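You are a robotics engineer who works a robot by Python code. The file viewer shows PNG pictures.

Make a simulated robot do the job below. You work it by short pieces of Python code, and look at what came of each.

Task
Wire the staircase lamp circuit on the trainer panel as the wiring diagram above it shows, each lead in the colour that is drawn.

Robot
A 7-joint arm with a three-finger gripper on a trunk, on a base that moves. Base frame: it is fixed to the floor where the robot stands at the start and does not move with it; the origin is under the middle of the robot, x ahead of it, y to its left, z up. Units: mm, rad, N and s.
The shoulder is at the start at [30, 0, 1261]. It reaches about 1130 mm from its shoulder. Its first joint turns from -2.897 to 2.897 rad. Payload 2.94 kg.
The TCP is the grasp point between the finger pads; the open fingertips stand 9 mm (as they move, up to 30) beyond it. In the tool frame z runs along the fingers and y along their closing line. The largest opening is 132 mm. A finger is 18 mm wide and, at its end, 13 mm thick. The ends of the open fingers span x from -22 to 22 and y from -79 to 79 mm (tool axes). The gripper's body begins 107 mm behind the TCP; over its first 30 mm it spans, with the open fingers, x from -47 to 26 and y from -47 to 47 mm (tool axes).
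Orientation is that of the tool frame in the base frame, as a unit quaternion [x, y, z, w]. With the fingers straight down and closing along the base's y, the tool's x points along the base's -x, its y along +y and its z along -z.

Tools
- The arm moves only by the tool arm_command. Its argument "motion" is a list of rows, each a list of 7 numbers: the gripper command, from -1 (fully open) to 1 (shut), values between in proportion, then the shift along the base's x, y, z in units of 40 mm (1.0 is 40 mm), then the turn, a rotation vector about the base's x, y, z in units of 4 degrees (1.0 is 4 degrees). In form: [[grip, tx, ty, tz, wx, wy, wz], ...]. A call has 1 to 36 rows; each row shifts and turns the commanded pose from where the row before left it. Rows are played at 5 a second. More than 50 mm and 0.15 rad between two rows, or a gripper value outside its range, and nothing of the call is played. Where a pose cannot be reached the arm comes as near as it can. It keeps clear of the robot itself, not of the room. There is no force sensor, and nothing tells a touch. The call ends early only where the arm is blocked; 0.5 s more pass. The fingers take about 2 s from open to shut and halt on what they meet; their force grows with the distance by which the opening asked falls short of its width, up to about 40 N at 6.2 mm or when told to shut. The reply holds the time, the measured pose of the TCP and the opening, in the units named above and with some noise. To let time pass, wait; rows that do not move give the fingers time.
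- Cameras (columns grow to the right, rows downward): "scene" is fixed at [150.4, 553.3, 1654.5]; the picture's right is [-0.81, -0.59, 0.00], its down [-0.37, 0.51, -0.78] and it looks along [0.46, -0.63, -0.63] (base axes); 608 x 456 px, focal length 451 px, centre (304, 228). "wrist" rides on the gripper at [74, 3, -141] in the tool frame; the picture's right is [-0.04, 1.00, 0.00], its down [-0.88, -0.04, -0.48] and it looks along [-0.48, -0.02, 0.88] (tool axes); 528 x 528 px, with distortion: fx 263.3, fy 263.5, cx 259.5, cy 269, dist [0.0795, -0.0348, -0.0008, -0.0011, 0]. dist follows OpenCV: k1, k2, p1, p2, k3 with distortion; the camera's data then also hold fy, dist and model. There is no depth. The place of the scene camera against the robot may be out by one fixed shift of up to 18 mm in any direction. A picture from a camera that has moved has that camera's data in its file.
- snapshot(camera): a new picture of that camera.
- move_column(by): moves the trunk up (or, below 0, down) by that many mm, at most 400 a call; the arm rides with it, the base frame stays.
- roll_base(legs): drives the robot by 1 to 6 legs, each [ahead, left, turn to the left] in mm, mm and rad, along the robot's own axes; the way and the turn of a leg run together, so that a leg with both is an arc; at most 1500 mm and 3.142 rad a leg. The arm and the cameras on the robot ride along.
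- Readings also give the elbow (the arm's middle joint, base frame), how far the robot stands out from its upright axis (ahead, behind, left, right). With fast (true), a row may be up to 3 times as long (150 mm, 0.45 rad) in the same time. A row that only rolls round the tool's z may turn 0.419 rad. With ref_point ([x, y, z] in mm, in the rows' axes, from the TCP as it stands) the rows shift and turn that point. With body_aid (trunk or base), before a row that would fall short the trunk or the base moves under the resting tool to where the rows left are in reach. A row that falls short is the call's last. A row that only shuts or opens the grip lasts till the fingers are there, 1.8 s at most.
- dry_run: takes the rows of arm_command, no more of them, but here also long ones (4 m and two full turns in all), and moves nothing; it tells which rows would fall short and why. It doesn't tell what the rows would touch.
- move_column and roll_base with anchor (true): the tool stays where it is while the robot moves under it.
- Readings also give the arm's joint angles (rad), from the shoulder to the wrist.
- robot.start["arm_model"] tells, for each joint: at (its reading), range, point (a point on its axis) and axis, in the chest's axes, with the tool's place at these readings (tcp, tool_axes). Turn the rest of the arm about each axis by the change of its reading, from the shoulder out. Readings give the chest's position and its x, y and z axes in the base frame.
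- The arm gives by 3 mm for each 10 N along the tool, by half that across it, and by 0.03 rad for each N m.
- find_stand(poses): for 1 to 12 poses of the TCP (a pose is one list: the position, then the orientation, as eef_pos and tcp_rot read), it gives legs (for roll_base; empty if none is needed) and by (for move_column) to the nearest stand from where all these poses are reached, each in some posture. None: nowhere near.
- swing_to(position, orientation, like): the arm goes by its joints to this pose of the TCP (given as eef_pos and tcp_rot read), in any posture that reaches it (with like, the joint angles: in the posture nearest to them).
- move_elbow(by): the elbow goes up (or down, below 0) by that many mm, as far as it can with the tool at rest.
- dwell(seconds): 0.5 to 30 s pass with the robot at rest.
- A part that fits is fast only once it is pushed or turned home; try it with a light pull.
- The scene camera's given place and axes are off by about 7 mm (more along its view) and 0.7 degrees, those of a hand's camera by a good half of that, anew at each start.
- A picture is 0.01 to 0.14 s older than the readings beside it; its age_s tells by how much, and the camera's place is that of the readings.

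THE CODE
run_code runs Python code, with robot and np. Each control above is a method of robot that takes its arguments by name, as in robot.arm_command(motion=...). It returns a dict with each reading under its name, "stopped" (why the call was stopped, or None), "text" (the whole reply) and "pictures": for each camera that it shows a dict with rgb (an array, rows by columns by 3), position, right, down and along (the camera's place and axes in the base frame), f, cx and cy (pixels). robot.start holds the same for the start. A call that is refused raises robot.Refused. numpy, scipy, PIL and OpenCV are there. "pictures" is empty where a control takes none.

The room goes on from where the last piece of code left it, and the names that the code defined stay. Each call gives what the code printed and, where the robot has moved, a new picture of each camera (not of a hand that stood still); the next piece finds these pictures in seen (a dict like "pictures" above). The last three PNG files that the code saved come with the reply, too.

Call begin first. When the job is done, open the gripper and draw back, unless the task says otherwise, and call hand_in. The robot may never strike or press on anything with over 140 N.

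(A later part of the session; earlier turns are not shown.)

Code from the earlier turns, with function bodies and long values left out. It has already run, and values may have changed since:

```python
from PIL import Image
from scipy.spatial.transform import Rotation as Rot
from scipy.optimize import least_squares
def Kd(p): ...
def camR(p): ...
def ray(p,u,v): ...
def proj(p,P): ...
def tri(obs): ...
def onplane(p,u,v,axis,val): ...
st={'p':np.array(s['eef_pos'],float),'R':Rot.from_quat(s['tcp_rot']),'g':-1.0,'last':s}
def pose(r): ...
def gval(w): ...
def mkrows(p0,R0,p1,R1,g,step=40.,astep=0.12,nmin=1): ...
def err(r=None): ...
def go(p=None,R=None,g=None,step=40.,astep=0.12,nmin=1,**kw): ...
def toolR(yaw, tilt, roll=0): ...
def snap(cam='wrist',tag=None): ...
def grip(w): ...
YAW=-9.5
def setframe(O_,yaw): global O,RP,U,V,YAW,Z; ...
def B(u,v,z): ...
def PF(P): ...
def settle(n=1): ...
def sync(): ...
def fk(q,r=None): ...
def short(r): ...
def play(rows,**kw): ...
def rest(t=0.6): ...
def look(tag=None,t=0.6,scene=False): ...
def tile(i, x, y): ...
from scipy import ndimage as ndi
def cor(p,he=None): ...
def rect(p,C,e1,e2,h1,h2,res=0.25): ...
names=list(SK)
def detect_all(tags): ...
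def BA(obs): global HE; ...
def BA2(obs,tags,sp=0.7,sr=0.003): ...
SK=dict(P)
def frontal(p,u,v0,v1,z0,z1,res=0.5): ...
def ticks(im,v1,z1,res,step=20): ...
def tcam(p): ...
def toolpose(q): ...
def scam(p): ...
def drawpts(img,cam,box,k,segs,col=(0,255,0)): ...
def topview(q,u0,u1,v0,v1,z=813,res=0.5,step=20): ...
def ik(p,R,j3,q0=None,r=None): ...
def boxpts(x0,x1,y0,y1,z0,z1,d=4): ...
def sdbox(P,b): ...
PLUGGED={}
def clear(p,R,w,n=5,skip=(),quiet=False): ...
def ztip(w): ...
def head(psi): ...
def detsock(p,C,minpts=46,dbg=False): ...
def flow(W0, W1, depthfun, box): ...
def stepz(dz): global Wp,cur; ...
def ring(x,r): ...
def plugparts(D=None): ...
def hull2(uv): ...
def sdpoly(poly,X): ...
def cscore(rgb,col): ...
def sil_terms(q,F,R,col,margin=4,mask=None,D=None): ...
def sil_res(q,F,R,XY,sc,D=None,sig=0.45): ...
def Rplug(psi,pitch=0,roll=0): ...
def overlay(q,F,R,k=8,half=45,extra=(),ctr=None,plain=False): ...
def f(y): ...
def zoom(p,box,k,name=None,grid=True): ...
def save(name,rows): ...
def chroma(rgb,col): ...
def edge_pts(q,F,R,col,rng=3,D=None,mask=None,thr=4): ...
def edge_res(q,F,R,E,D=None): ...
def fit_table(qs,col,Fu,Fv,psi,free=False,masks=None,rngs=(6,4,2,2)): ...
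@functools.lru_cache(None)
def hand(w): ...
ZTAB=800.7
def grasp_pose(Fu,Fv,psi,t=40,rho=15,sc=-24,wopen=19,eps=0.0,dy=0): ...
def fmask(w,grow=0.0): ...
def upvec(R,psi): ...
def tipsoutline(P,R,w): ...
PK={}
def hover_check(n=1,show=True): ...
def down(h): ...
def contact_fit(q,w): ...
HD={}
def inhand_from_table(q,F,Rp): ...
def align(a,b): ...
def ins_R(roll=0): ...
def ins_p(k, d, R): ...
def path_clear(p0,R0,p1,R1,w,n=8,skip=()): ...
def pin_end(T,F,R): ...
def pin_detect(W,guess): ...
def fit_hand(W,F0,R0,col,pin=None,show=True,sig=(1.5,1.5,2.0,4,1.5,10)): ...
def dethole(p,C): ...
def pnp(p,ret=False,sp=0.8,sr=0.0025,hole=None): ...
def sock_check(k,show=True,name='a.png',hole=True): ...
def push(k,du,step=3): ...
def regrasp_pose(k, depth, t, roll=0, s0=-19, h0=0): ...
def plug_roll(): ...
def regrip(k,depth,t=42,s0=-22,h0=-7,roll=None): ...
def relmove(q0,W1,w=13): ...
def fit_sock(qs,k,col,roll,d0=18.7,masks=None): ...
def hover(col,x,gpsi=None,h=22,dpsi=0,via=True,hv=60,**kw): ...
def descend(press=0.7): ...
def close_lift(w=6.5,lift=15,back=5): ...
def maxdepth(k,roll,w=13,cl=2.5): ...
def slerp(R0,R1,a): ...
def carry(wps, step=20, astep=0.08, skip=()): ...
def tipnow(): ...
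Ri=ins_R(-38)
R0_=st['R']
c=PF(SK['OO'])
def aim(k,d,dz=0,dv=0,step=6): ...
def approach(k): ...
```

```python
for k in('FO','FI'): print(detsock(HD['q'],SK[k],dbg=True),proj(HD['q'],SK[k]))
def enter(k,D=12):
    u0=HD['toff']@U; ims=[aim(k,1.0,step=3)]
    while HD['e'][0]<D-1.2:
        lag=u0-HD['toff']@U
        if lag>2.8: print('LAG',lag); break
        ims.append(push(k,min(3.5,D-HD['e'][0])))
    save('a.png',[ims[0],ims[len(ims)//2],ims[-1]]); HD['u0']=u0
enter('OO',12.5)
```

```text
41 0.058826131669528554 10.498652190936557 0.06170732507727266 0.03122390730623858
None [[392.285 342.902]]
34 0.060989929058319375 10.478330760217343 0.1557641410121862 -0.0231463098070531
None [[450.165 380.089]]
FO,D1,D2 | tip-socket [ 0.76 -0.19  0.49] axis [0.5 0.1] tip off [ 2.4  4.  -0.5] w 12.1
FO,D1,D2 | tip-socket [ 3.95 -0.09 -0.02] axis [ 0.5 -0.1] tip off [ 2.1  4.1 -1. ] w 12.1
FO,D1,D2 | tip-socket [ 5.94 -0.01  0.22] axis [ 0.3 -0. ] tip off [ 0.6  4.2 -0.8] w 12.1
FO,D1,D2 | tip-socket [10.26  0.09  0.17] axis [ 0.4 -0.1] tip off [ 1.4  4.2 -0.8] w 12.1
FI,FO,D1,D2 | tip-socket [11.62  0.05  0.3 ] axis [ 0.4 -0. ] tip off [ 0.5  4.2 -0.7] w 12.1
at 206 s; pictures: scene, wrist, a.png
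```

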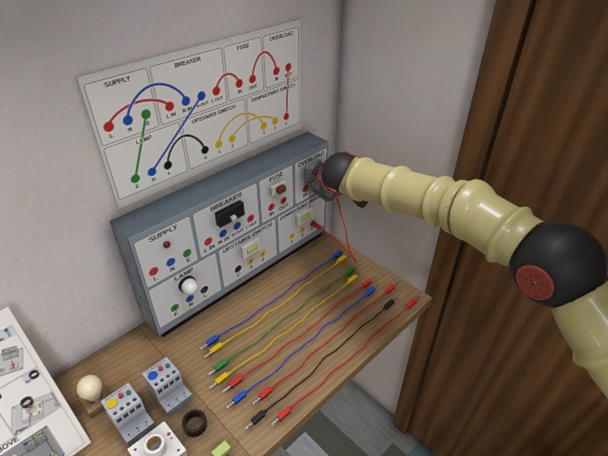

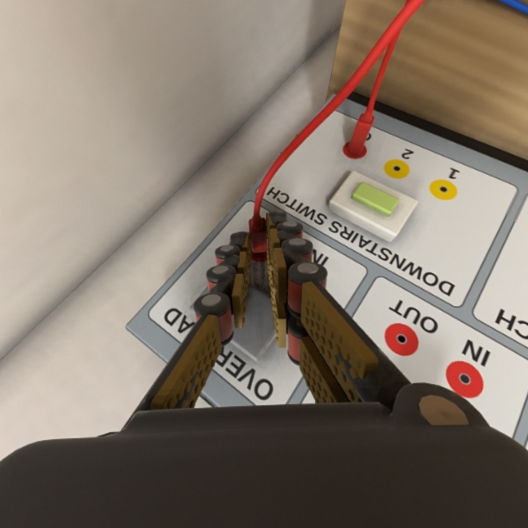

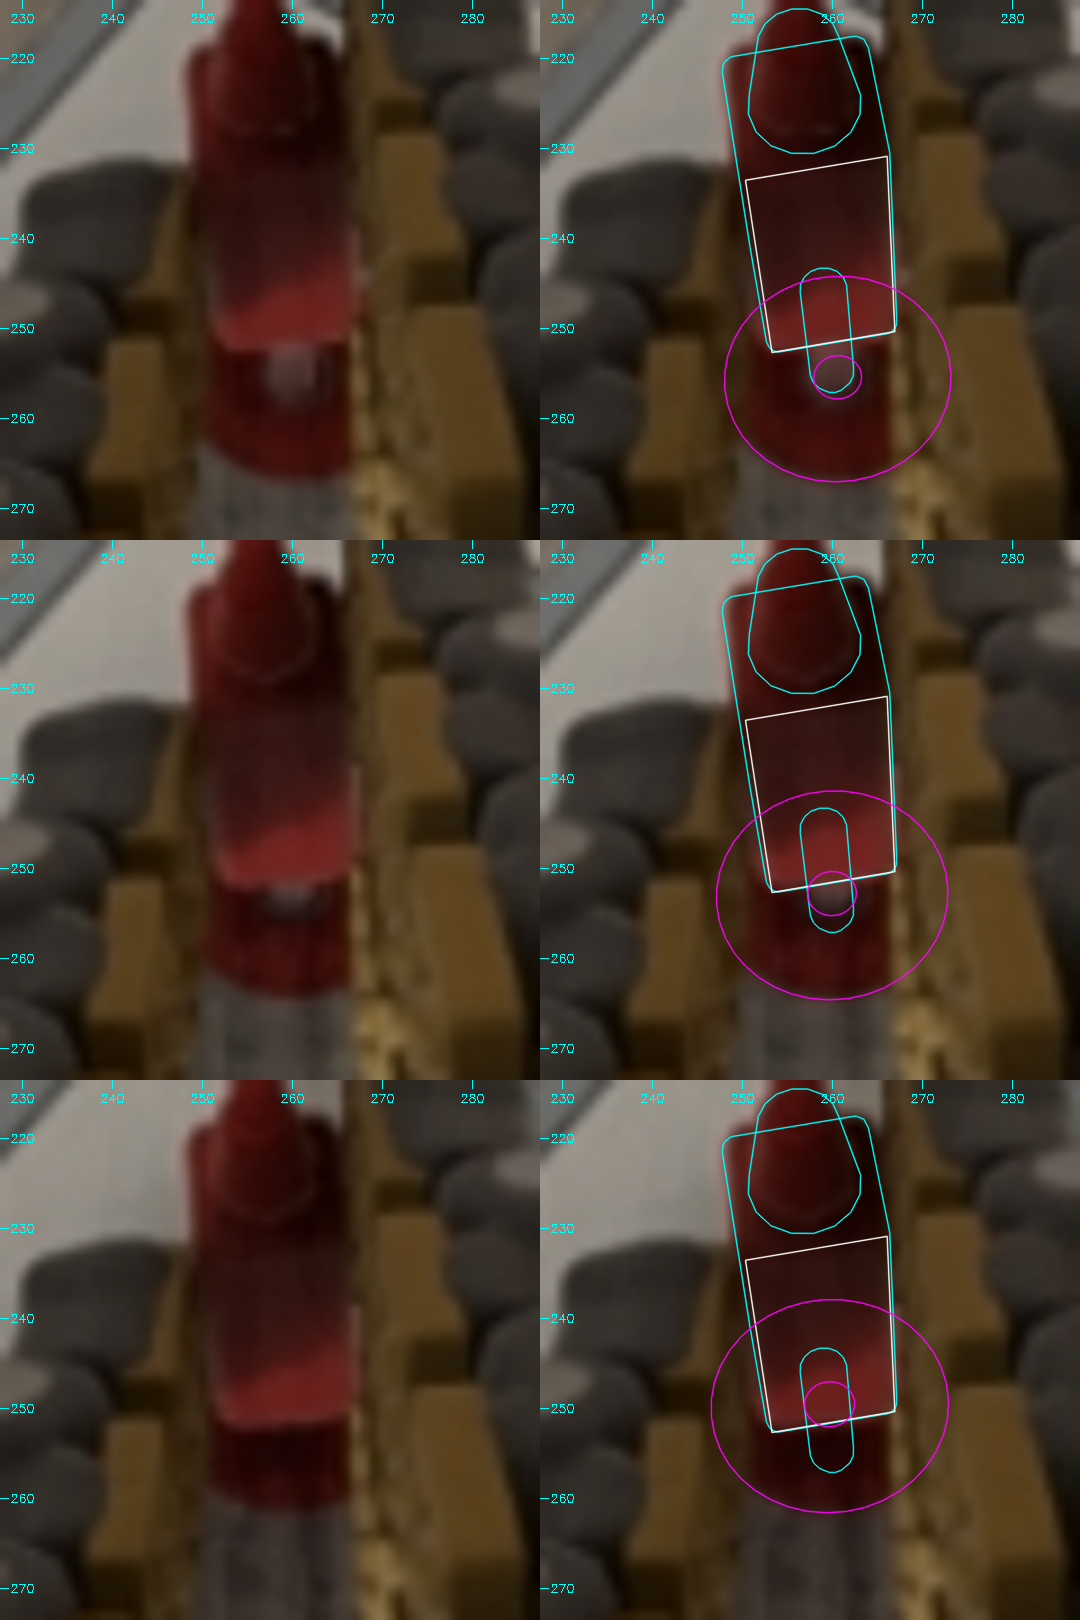

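```python
def pnp(p,ret=False,sp=0.8,sr=0.0025,hole=None):
    q=cor(p); ob=[]
    for k in names:
        if k in PLUGGED or k==HD.get('k'): continue
        d=detsock(q,SK[k],32)
        if d and 10.15<d[1]<10.8: ob.append((k,d[0],0.12))
    if hole:
        d=dethole(q,SK[hole])
        if d is not None: ob.append((hole,d,0.1))
    if not ob: return (q,[]) if ret else q
    Pw=np.array([SK[o[0]] for o in ob]);uv=np.array([o[1] for o in ob]);sg=np.array([o[2] for o in ob])[:,None]
    sc=np.array([sp,sp,sp,sr,sr,sr])
    sol=least_squares(lambda x:np.concatenate([((proj(cor(q,x*sc),Pw)-uv)/sg).ravel(),x]),np.zeros(6),loss='soft_l1',f_scale=2)
    q=cor(q,sol.x*sc)
    return (q,[o[0] for o in ob]) if ret else q
def loosen(k,roll=None,**kw):
    HD['k']=k; D=HD['e'][0]; lag=HD['u0']-HD['toff']@U
    go(st['p']-U*max(0,lag)); grip(18); sock_check(k,hole=False,show=False); i0=HD['img']
    ims=[i0,regrip(k,D,roll=roll,**kw)]; HD['D']=D; save('a.png',ims)
loosen('OO',roll=-40)
```

```text
FI,FO,D1,D2 | tip-socket [ 9.64 -0.62  1.28] axis [0.2 0.1] tip off [0.7 3.5 0.3] w 17.9
roll -40 clear: [(5.6, 'Btip', 'panel'), (11.9, 'T', 'ovl'), (12.9, 'Ttip', 'ovl'), (13.3, 'B', 'ovl')]
D1,D2 | tip-socket [11.73  0.11  0.75] axis [-0.   0.1] tip off [0.7 3.7 1.1] w 17.9
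at 211 s; pictures: scene, wrist, a.png
```

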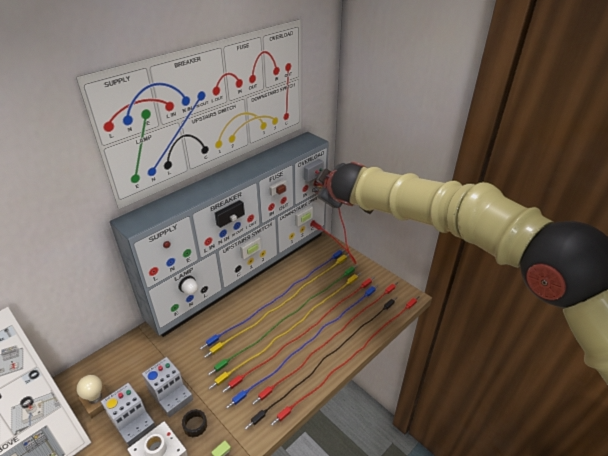

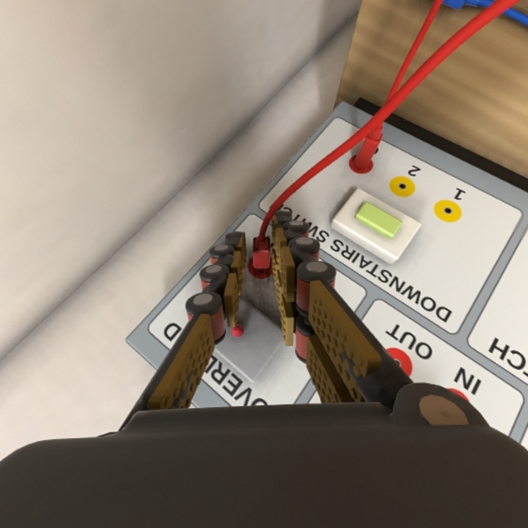

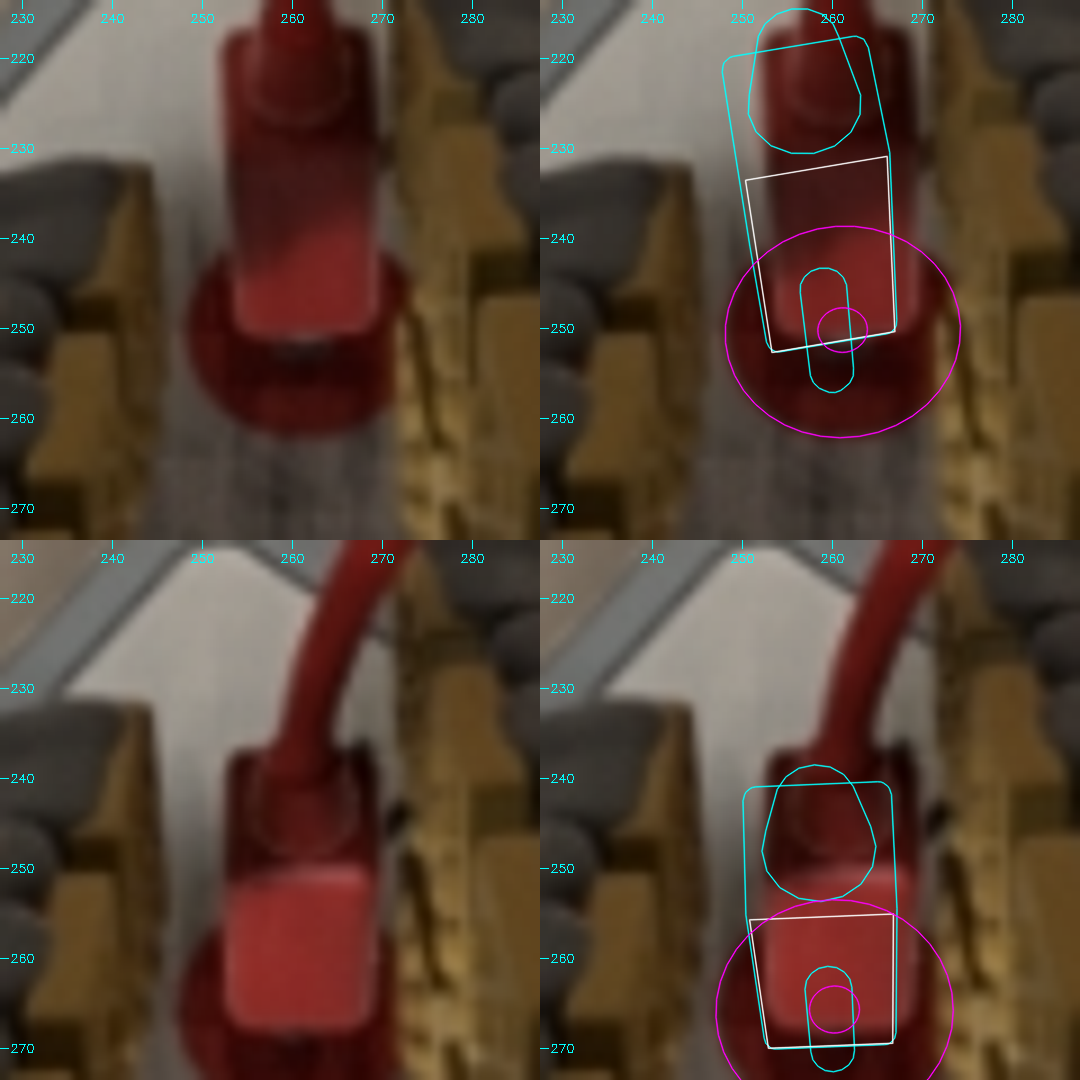

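```python
def turn_about(c,rotvec):
    dR=Rot.from_rotvec(rotvec); go(c+dR.apply(st['p']-c),dR*st['R'],step=3,astep=0.03)
def home(k,sag=2.0,w=7.5):
    e=HD['e']; go(st['p']-V*e[1]-Z*e[2]) ; u0=HD['toff']@U
    grip(w)
    if sag: turn_about(SK[k]-HD['off'],st['R'].apply([0,1,0])*np.radians(sag))
    sock_check(k,hole=False,show=False); ims=[HD['img']]; q0=HD['q']; cmd=0; D=HD['e'][0]; prev=0; log=[]; still=0
    while True:
        du=3.0 if cmd<6 else 2.0
        go(st['p']+U*du,step=3); cmd+=du; W=look(); m,n=relmove(q0,W); log.append((cmd,round(m[0],1)))
        still=still+1 if m[0]-prev<0.35 else 0; prev=m[0]
        if (still>=1 and cmd-m[0]>=5) or cmd-m[0]>7.5 or cmd>16: break
    lag=cmd-prev; sock_check(k,hole=False,show=False); ims.append(HD['img']); Dend=HD['e'][0]
    go(st['p']-U*(lag+1.5),step=3); m2,n=relmove(q0,look())
    go(st['p']+U*4.5,step=3); m3,n=relmove(q0,look()); go(st['p']-U*2.5,step=3)
    print('push log (asked, moved)',log,'depth',round(D,1),'->',round(D+prev,1),round(Dend,1),'pull moved',round(m2[0]-prev,2),'after',round(m3[0]-prev,2),'n',n)
    save('a.png',ims)
home('OO',3.0)
```

```text
D1,D2 | tip-socket [11.67 -0.45 -0.91] axis [-2.1 -2.4] tip off [0.7 3.6 0.6] w 12.4
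D1,D2 | tip-socket [19.58 -0.48 -0.98] axis [-2.5 -2.8] tip off [-5.4  3.6  0.5] w 12.1
push log (asked, moved) [(3.0, np.float64(1.2)), (6.0, np.float64(3.0)), (8.0, np.float64(5.4)), (10.0, np.float64(7.8)), (12.0, np.float64(7.9)), (14.0, np.float64(7.9))] depth 11.7 -> 19.6 19.6 pull moved -0.01 after 0.04 n 66
at 224 s; pictures: scene, wrist, a.png
```

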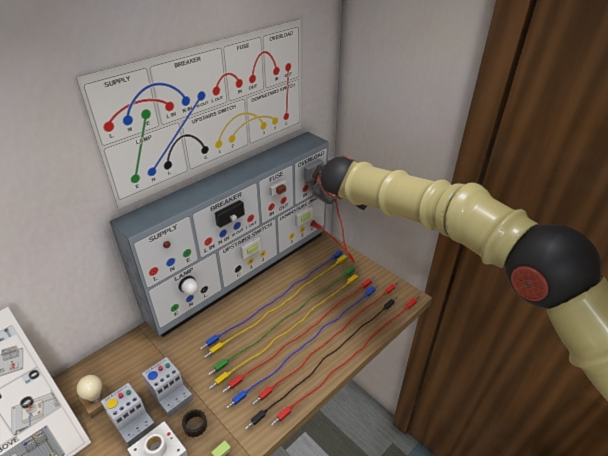

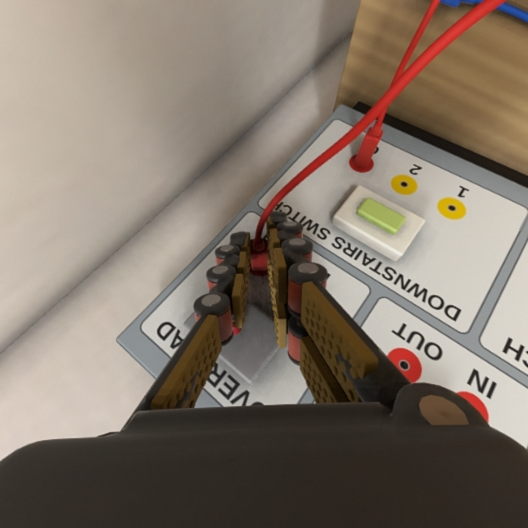

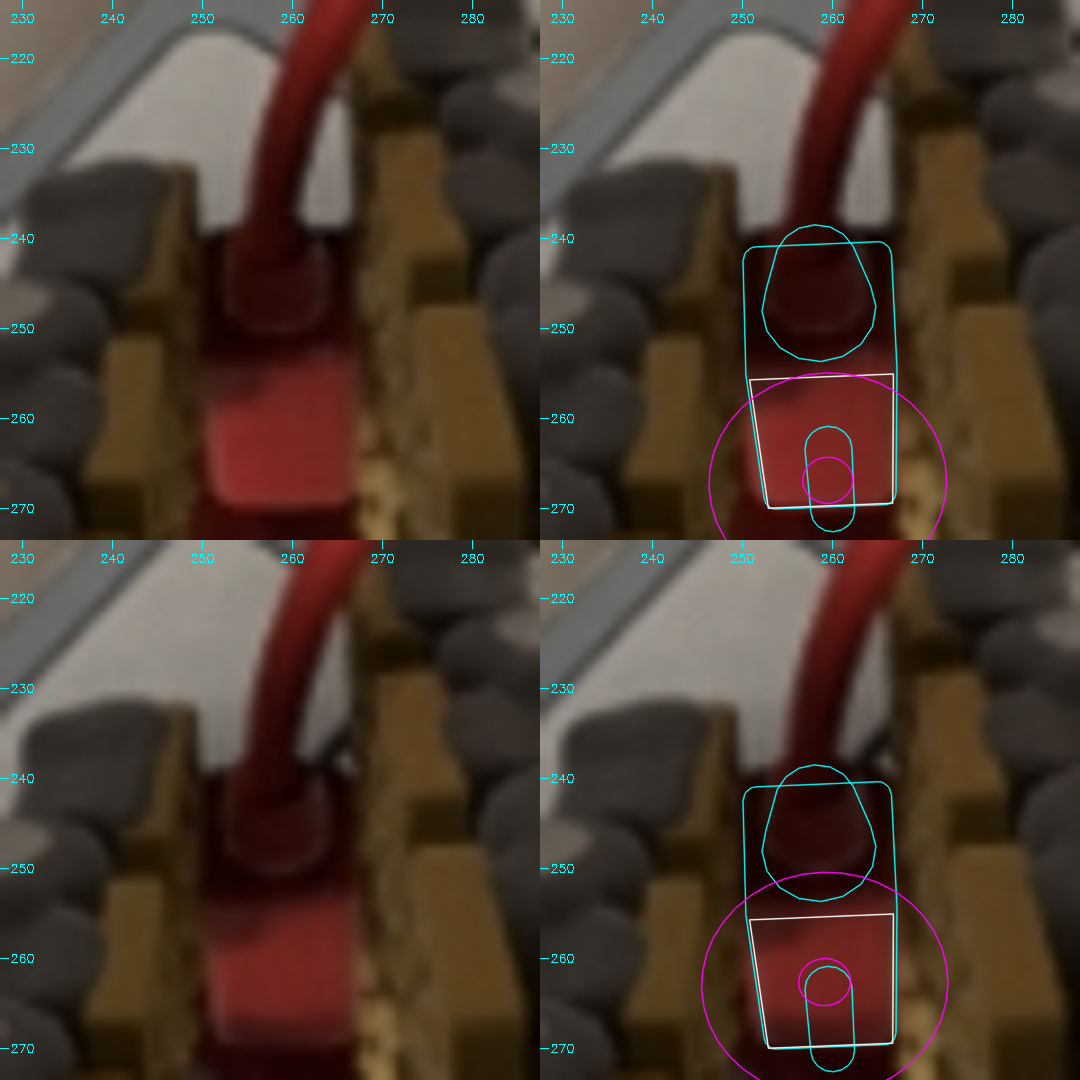

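```python
def release(k,w=21):
    grip(w); R=st['R']; up=np.cross(U,R.apply([0,1,0])); PLUGGED[k]=HD['col']; HD['k']=None; HD['roll_'+k]=np.degrees(np.arctan2(-up@V,up@Z))
    p1=st['p']-U*14+up*14; p2=p1-U*35+up*30
    print('retreat',path_clear(st['p'],R,p1,R,w,2,skip=(k,)),path_clear(p1,R,p2,R,w,2))
    play(mkrows(st['p'],R,p1,R,st['g'],8)+mkrows(p1,R,p2,R,st['g'],15))
release('OO')
p,R=B(-130,-40,1000),toolR(YAW-35,22); print(path_clear(st['p'],st['R'],p,R,21))
go(p,R,gval(100)); Ws=look(scene=True); q,n=pnp(Ws,True); print(n)
zoom(Ws['S'],(270,150,430,320),6,'a.png')
```

```text
retreat [3.6, 10.6, 12.1] [0.2, 17.0, 30.1]
[30.1, 39.8, 51.2, 57.5, 61.6, 66.4, 72.7, 82.0, 90.4]
['BNI', 'FI', 'FO', 'UC', 'U2', 'D1', 'D2']
at 230 s; pictures: scene, wrist, a.png
```

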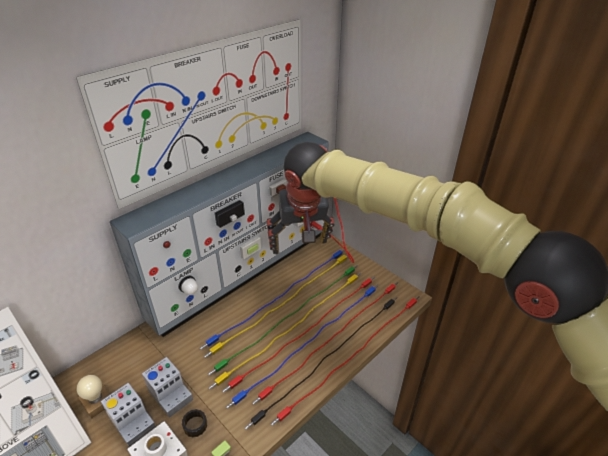

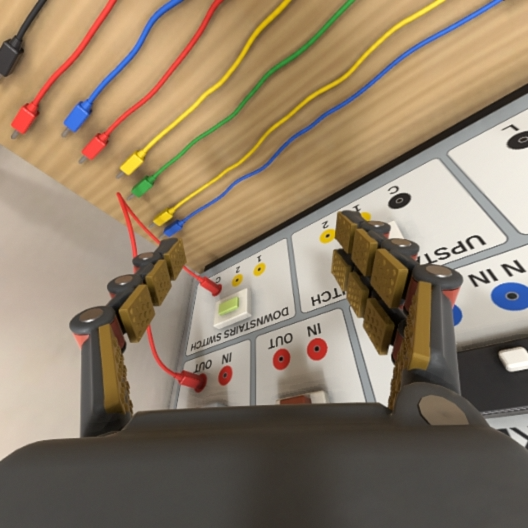

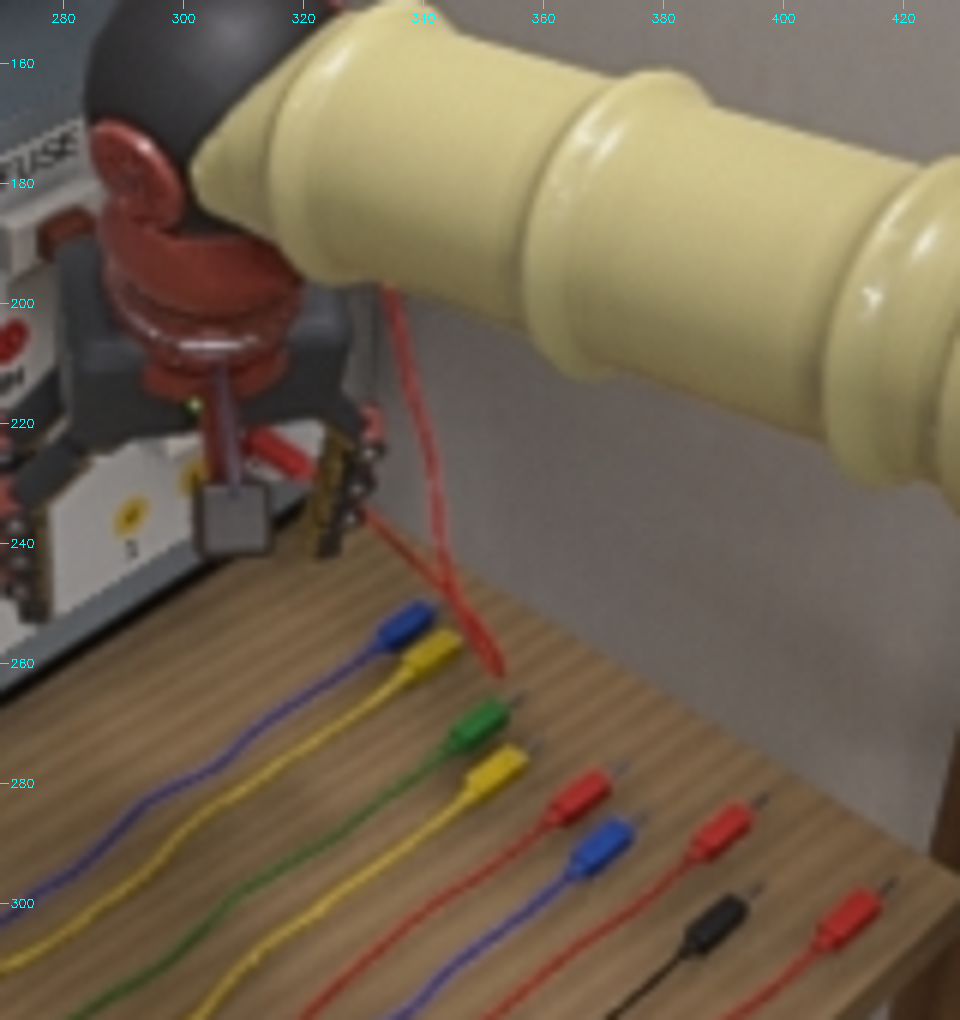

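```python
print('loop tip',PF(tri([(q,119,193),(scam(Ws['S']),352.5,261.5)])[0]))
def survey(u,v,z=960,yaw=0,t=5,w=132,box=None,res=0.25,name='a.png'):
    p,R=B(u,v,z),toolR(YAW+yaw,t); c=path_clear(st['p'],st['R'],p,R,w); assert min(c)>8,c
    go(p,R,gval(w)); W=look(t=1.0,scene=True); q,n=pnp(W,True); print(n)
    if box: save(name,[topview(q,*box,z=811,res=res,step=10 if res<0.3 else 20)])
    return q
q=survey(-135,185,930,t=10,box=(-220,-30,90,300))
PL={}
for nm,col,i0 in(('b2L','blue',(-84.3,214,89.7)),('y3L','yellow',(-109.2,220.3,90)),('g4L','green',(-152,239,90))):
    x,F,Rp,e=fit_table([q],col,*i0,masks=[fmask(131)]); print(nm,x,e); PL[nm]=x
for t,rho,psi in((37,7,90),(37,7,85),(37,7,80),(40,10,80),(35,0,90)):
    x=PL['b2L'];Fg=PF(B(x[0],x[1],0)+(head(x[2])-head(psi))*-24)
    p,R,dep=grasp_pose(Fg[0],Fg[1],psi,t,rho); print(t,rho,round(psi),round(dep,1),end=' '); clear(p,R,19,3,skip=('table',))
```

```text
loop tip [-178.213 -176.207  868.455]
['LE', 'LN', 'LL', 'UC']
b2L [-84.433 214.133  89.525] (51, 0.08)
y3L [-109.263  220.12    90.5  ] (54, 0.22)
g4L [-151.613  239.608   89.906] (61, 0.33)
37 7 90 4.8 clear: [(-7.6, 'wrist', 'brk'), (-3.9, 'wrist', 'lever'), (3.2, 'wrist', 'panel')]
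37 7 85 4.8 clear: [(2.8, 'wrist', 'lever'), (3.3, 'wrist', 'brk'), (18.6, 'wrist', 'panel')]
37 7 80 4.8 clear: [(15.6, 'wrist', 'lever'), (17.7, 'wrist', 'brk'), (32.3, 'palm', 'panel')]
40 10 80 5.1 clear: [(12.4, 'wrist', 'brk'), (18.5, 'wrist', 'lever'), (24.9, 'wrist', 'panel')]
35 0 90 3.6 clear: [(10.8, 'wrist', 'lever'), (17.2, 'wrist', 'brk'), (33.2, 'wrist', 'panel')]
at 233 s; pictures: scene, wrist, a.png
```

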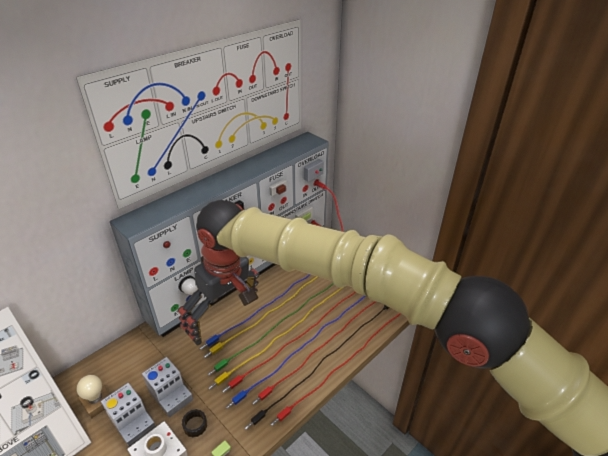

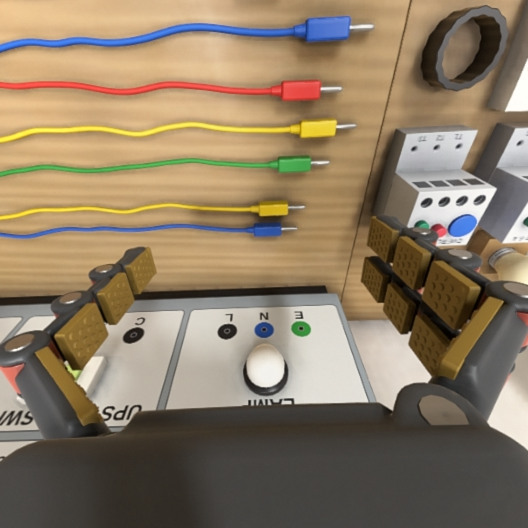

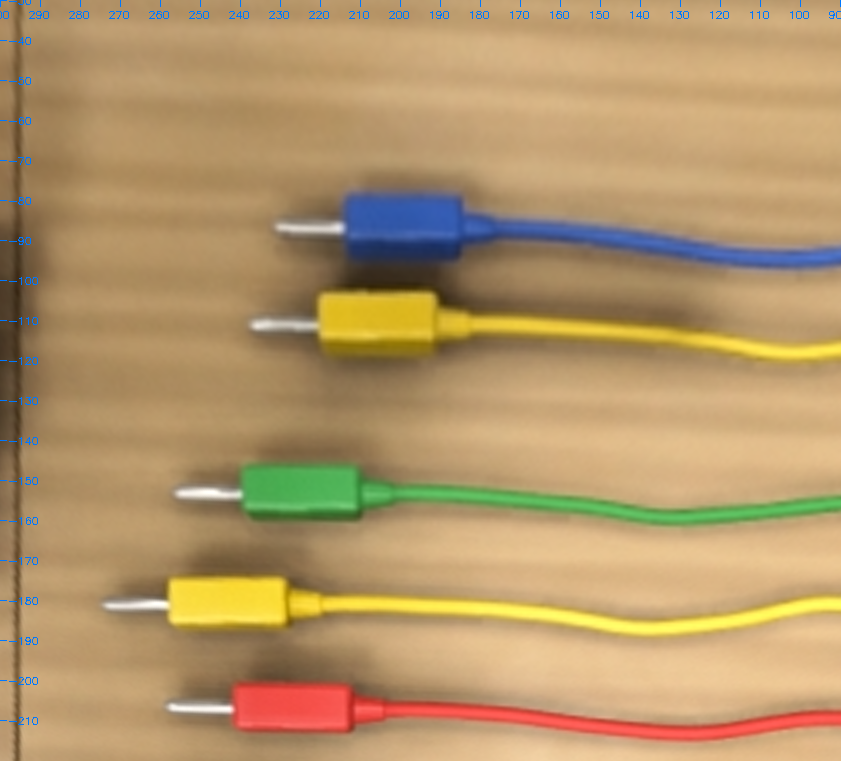

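```python
def probe_pose(u,v,psi,t,rho,w,h=0.8):
    R=toolR(YAW+psi,t,rho); p=B(u,v,ZTAB)-R.apply([22,w/2+6.5,ztip(w)])
    low=min((p+R.apply(hand(w)[k]))[:,2].min() for k in('Atip','Btip','Ttip'))
    return p+Z*(ZTAB+h-low),R
p,R=probe_pose(-97.3,167,84,35,-3,30); clear(p,R,30,6)
c=path_clear(st['p'],st['R'],p+Z*50-U*20,R,30); print(c)
grip(30); go(p+Z*50-U*20,R); go(p+Z*14,R,step=15)
W=look(); q,n=pnp(W,True); P,Rm=toolpose(q); off=P-st['p']; print(n,off@RP)
go(p+Z*1-off,step=6); W=look(); q,n=pnp(W,True); P,Rm=toolpose(q); print(n,(P-p)@RP)
zoom(W,(200,170,340,290),8,'a.png')
```

```text
clear: [(0.8, 'Atip', 'table'), (10.5, 'Ttip', 'table'), (15.7, 'Btip', 'table'), (18.3, 'A', 'table'), (28.6, 'T', 'table'), (33.2, 'B', 'table')]
[71.0, 69.7, 69.4, 64.4, 56.8, 50.0, 44.2, 39.6, 36.6]
['LN', 'LL'] [ 0.958  2.495 -0.911]
['LN', 'LL'] [-0.497 -1.036  1.104]
at 242 s; pictures: scene, wrist, a.png
```

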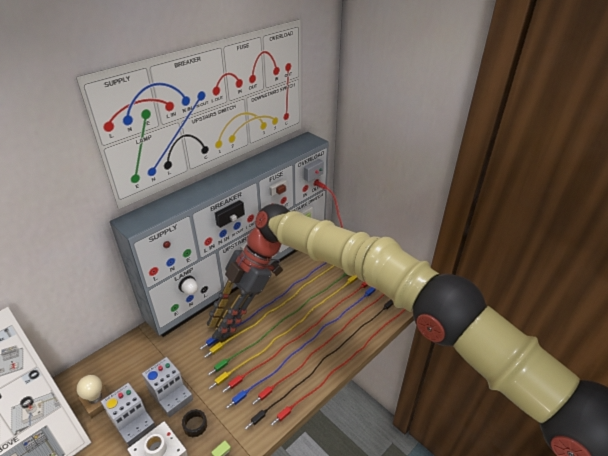

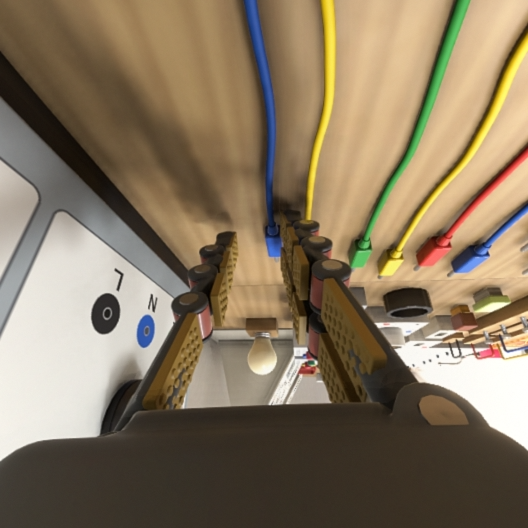

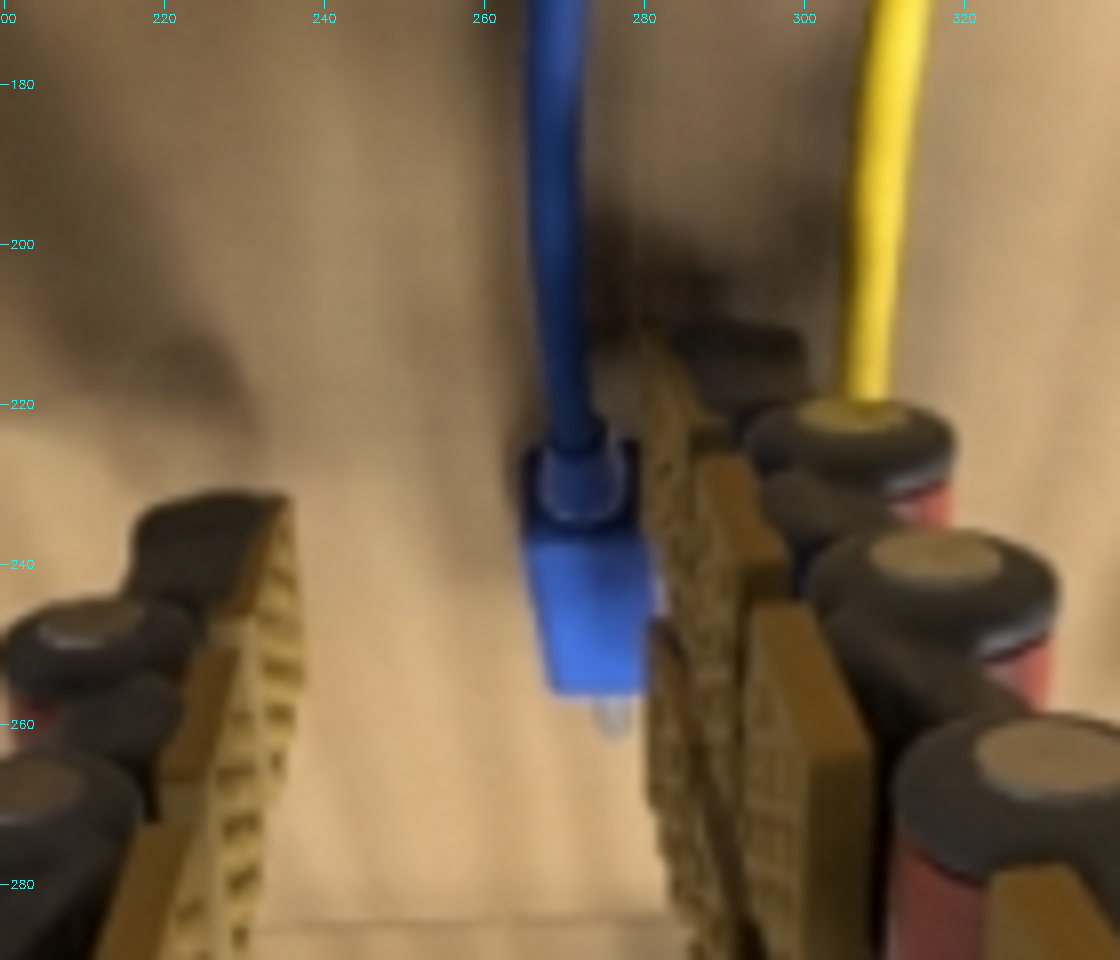

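```python
p0=st['p'].copy()
go(p0-Z*1-U*9,step=4); go(st['p']+V*16-U*4,step=4); go(st['p']-U*5,step=3)
go(st['p']+U*4,step=4); go(st['p']+Z*40-U*10,step=15)
q=survey(-135,185,930,t=10,w=80,box=(-220,-30,90,300))
```

```text
['LE', 'LN', 'LL', 'U1', 'U2']
at 252 s; pictures: scene, wrist, a.png
```

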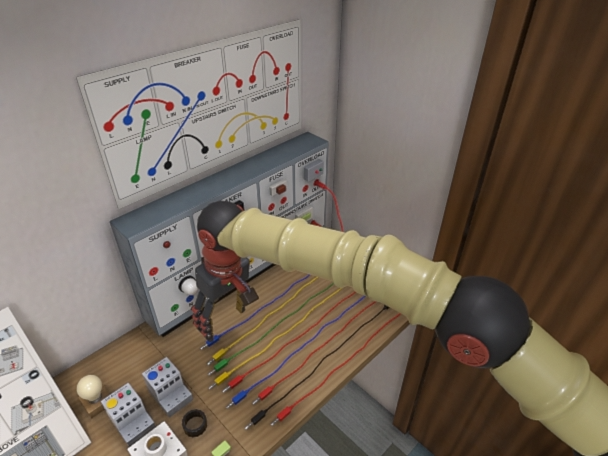

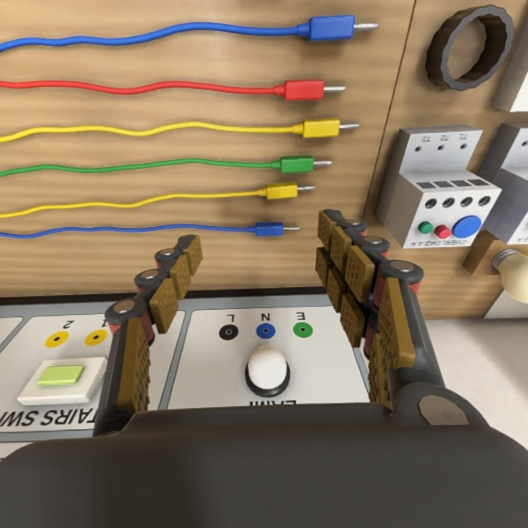

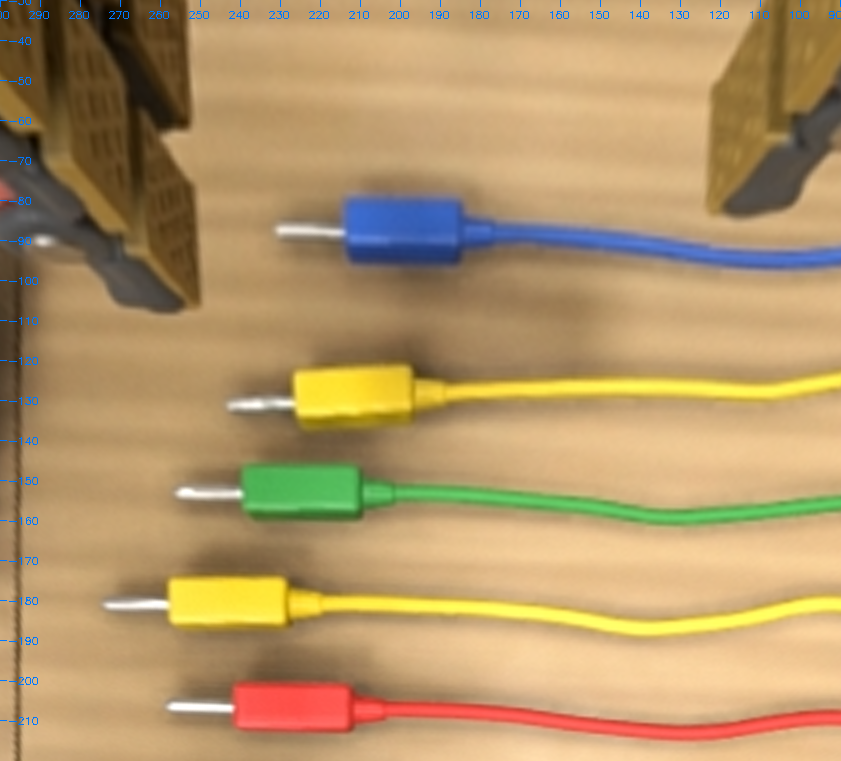

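```python
x,F,Rp,e=fit_table([q],'blue',*PL['b2L'],masks=[fmask(80)]); print(x,e)
hover('blue',tuple(x),gpsi=81,t=38,rho=8,sc=-24.5,wopen=19,h=16)
i0=np.array(Image.open('a.png'))
descend()
```

```text
[-85.24  214.007  88.984] (51, 0.05)
clear: [(13.7, 'wrist', 'brk'), (15.1, 'wrist', 'lever'), (28.6, 'wrist', 'panel'), (29.8, 'palm', 'swU'), (29.9, 'palm', 'panel')]
path [np.float64(11.807092435820884), 70.7, 69.1, 68.5, 66.7, 60.0, 54.0, 48.8, 42.5, 31.3, 31.3, 28.0, 19.1, 11.8]
[0.166, 1.147, 0.079, 0.469, 0.686, 1.485, -1.449] 18.8
sockets ['LN', 'LL'] fit [-86.092 212.924  90.501] (63, 0.37) to go (fwd,left,up) [ -3.154  -1.294 -14.71 ] rot [-0.272  0.022 -0.177] off [-1.153  2.258 -1.098] depth 4.9
sockets ['LN', 'LL'] fit [-86.199 212.946  90.058] (54, 0.26) to go (fwd,left,up) [ 0.473  0.363 -7.973] rot [ 0.158  0.169 -0.142] off [-1.172  1.756 -1.175] depth 4.9
sockets ['LN', 'LL'] fit [-85.864 212.736  89.707] (60, 0.18) to go (fwd,left,up) [-0.603 -0.492 -0.108] rot [ 0.12   0.282 -0.135] off [-1.223  2.434 -0.293] depth 4.9
low was 0.1 fit [-85.874 212.545  89.688] (60, 0.17) sc -23.7 thumb corner above axis 1.7
w 18.8
at 260 s; pictures: scene, wrist, a.png
```

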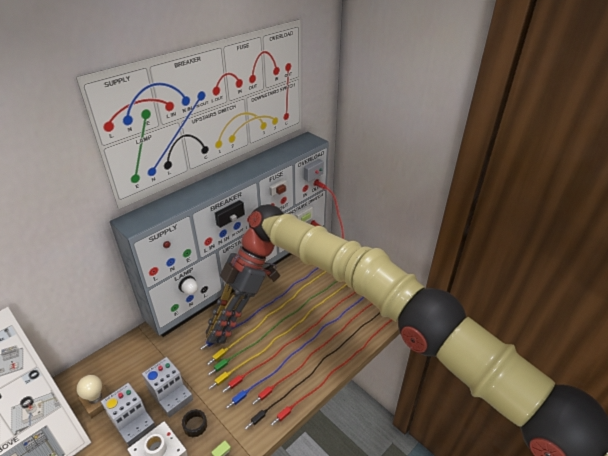

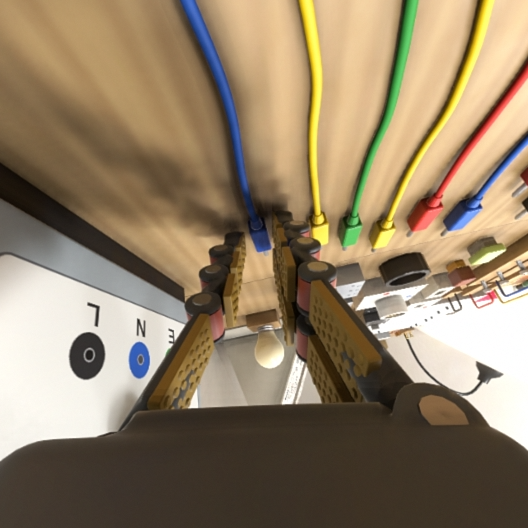

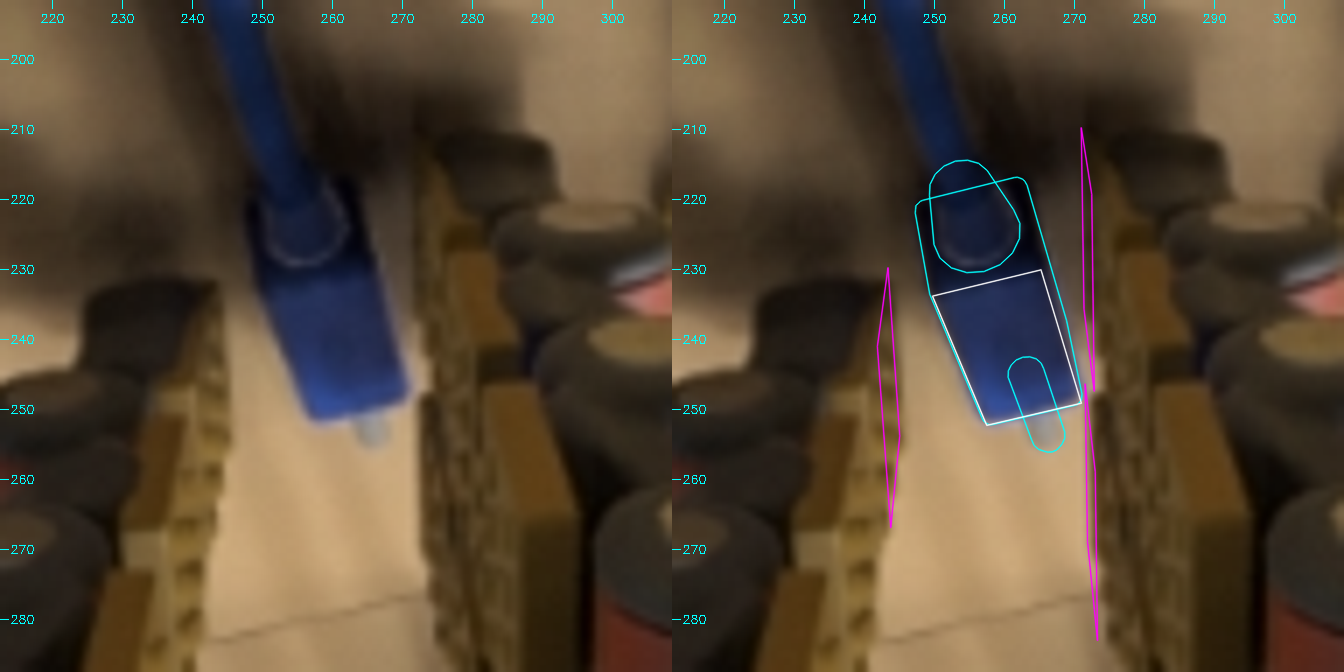

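```python
close_lift()
print({ro:maxdepth('LN',ro) for ro in(-60,-50,-40,-30,0,30,40,50,60,70)})
```

```text
w 12.8 12.7
pin seen at [258.559 251.45 ] 0.26
in hand: change [-0.173 -0.274  2.314  0.218  3.703 -4.457] 51 0.3 tip [-19.57   -0.441  56.457] end px [258.586 251.478] tilt 42.8 yaw -0.3
{-60: -10, -50: 8.2, -40: 3.9, -30: 4.3, 0: -4.2, 30: -10, 40: -10, 50: 3.0, 60: 16.0, 70: 16.0}
at 264 s; pictures: scene, wrist, b.png
```

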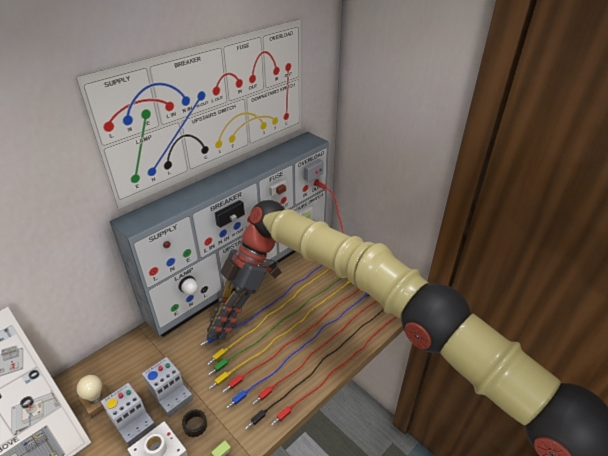

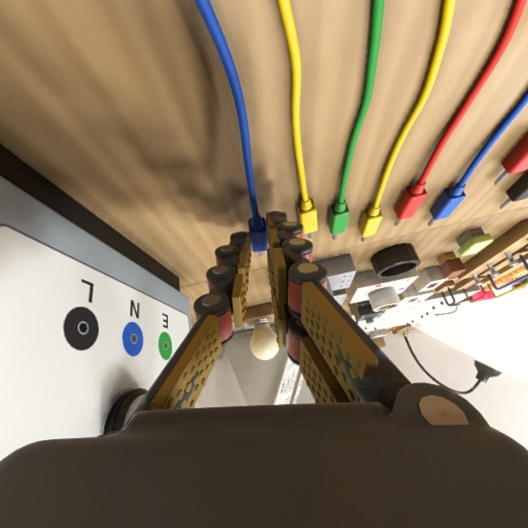

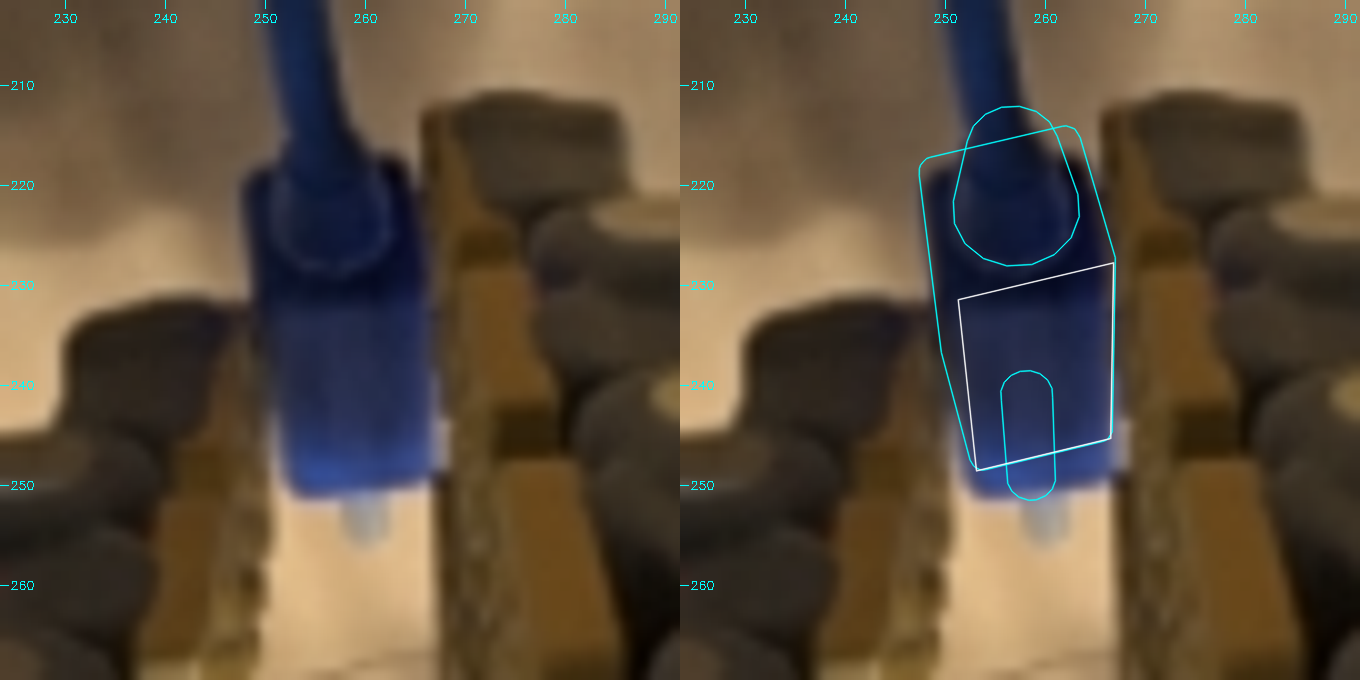

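```python
def pin_detect(W,guess):
    a=W['rgb'].astype(float); sc=np.minimum((a[...,2]+5)/(a[...,0]+5),1.0)
    cx,ey=guess
    for it in range(3):
        xs=np.arange(-5,5.01,.25); prof=np.mean([ndi.map_coordinates(sc,[np.full(len(xs),ey-d),cx+xs],order=1) for d in(1.5,2,2.5)],0)
        lo=min(prof[:4].mean(),prof[-4:].mean()); lo=(lo+(prof[:4].mean()+prof[-4:].mean())/2)/2; hi=prof[6:-6].max(); w=np.clip(prof-(lo+hi)/2,0,None); cx+=w@xs/max(w.sum(),1e-9)
        ys=np.arange(-2.5,5,.1); pr=ndi.map_coordinates(sc,[ey+ys,np.full(len(ys),cx)],order=1); i0=np.argmax(pr[:40]); bg=pr[-15:].mean()
        j=i0+np.argmax(pr[i0:]<(pr[i0]+bg)/2); ey+=ys[j]
    return np.array([cx,ey]),round(hi-lo,2)
fit_hand(PK['Wb'],PK['F0'],PK['R0'],'blue')
for ro in(60,65,70,75):
    R=ins_R(ro); print(ro,end=' '); clear(ins_p('LN',12,R),R,13,4); p,R=regrasp_pose('LN',18.7,42,ro-7,-22,-7); clear(p,R,18,4)
```

```text
pin seen at [260.263 255.75 ] 0.25
in hand: change [-0.748 -0.01   0.32   1.359  0.367 -3.02 ] 59 0.28 tip [-22.562   0.756  54.125] end px [260.129 255.808] tilt 39.7 yaw 1.3
60 clear: [(3.3, 'Btip', 'ring'), (4.9, 'B', 'bulb'), (5.5, 'Btip', 'panel'), (7.9, 'Btip', 'bulb')]
clear: [(-4.7, 'B', 'bulb'), (2.9, 'Btip', 'bulb'), (4.1, 'Btip', 'ring'), (5.0, 'Btip', 'panel')]
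65 clear: [(5.3, 'Btip', 'ring'), (5.5, 'Btip', 'panel'), (8.3, 'B', 'bulb'), (10.0, 'Btip', 'bulb')]
clear: [(-1.9, 'B', 'bulb'), (3.9, 'Btip', 'ring'), (4.7, 'Btip', 'bulb'), (5.0, 'Btip', 'panel')]
70 clear: [(5.5, 'Btip', 'panel'), (7.0, 'Btip', 'ring'), (11.4, 'B', 'bulb'), (11.6, 'Btip', 'bulb')]
clear: [(0.7, 'B', 'bulb'), (4.1, 'Btip', 'ring'), (5.0, 'Btip', 'panel'), (6.7, 'Btip', 'bulb')]
75 clear: [(5.5, 'Btip', 'panel'), (8.6, 'Btip', 'ring'), (13.0, 'Btip', 'bulb'), (13.6, 'Atip', 'bulb')]
clear: [(3.1, 'B', 'bulb'), (4.5, 'Btip', 'ring'), (5.0, 'Btip', 'panel'), (8.6, 'Btip', 'bulb')]
at 264 s; pictures: b.png
```

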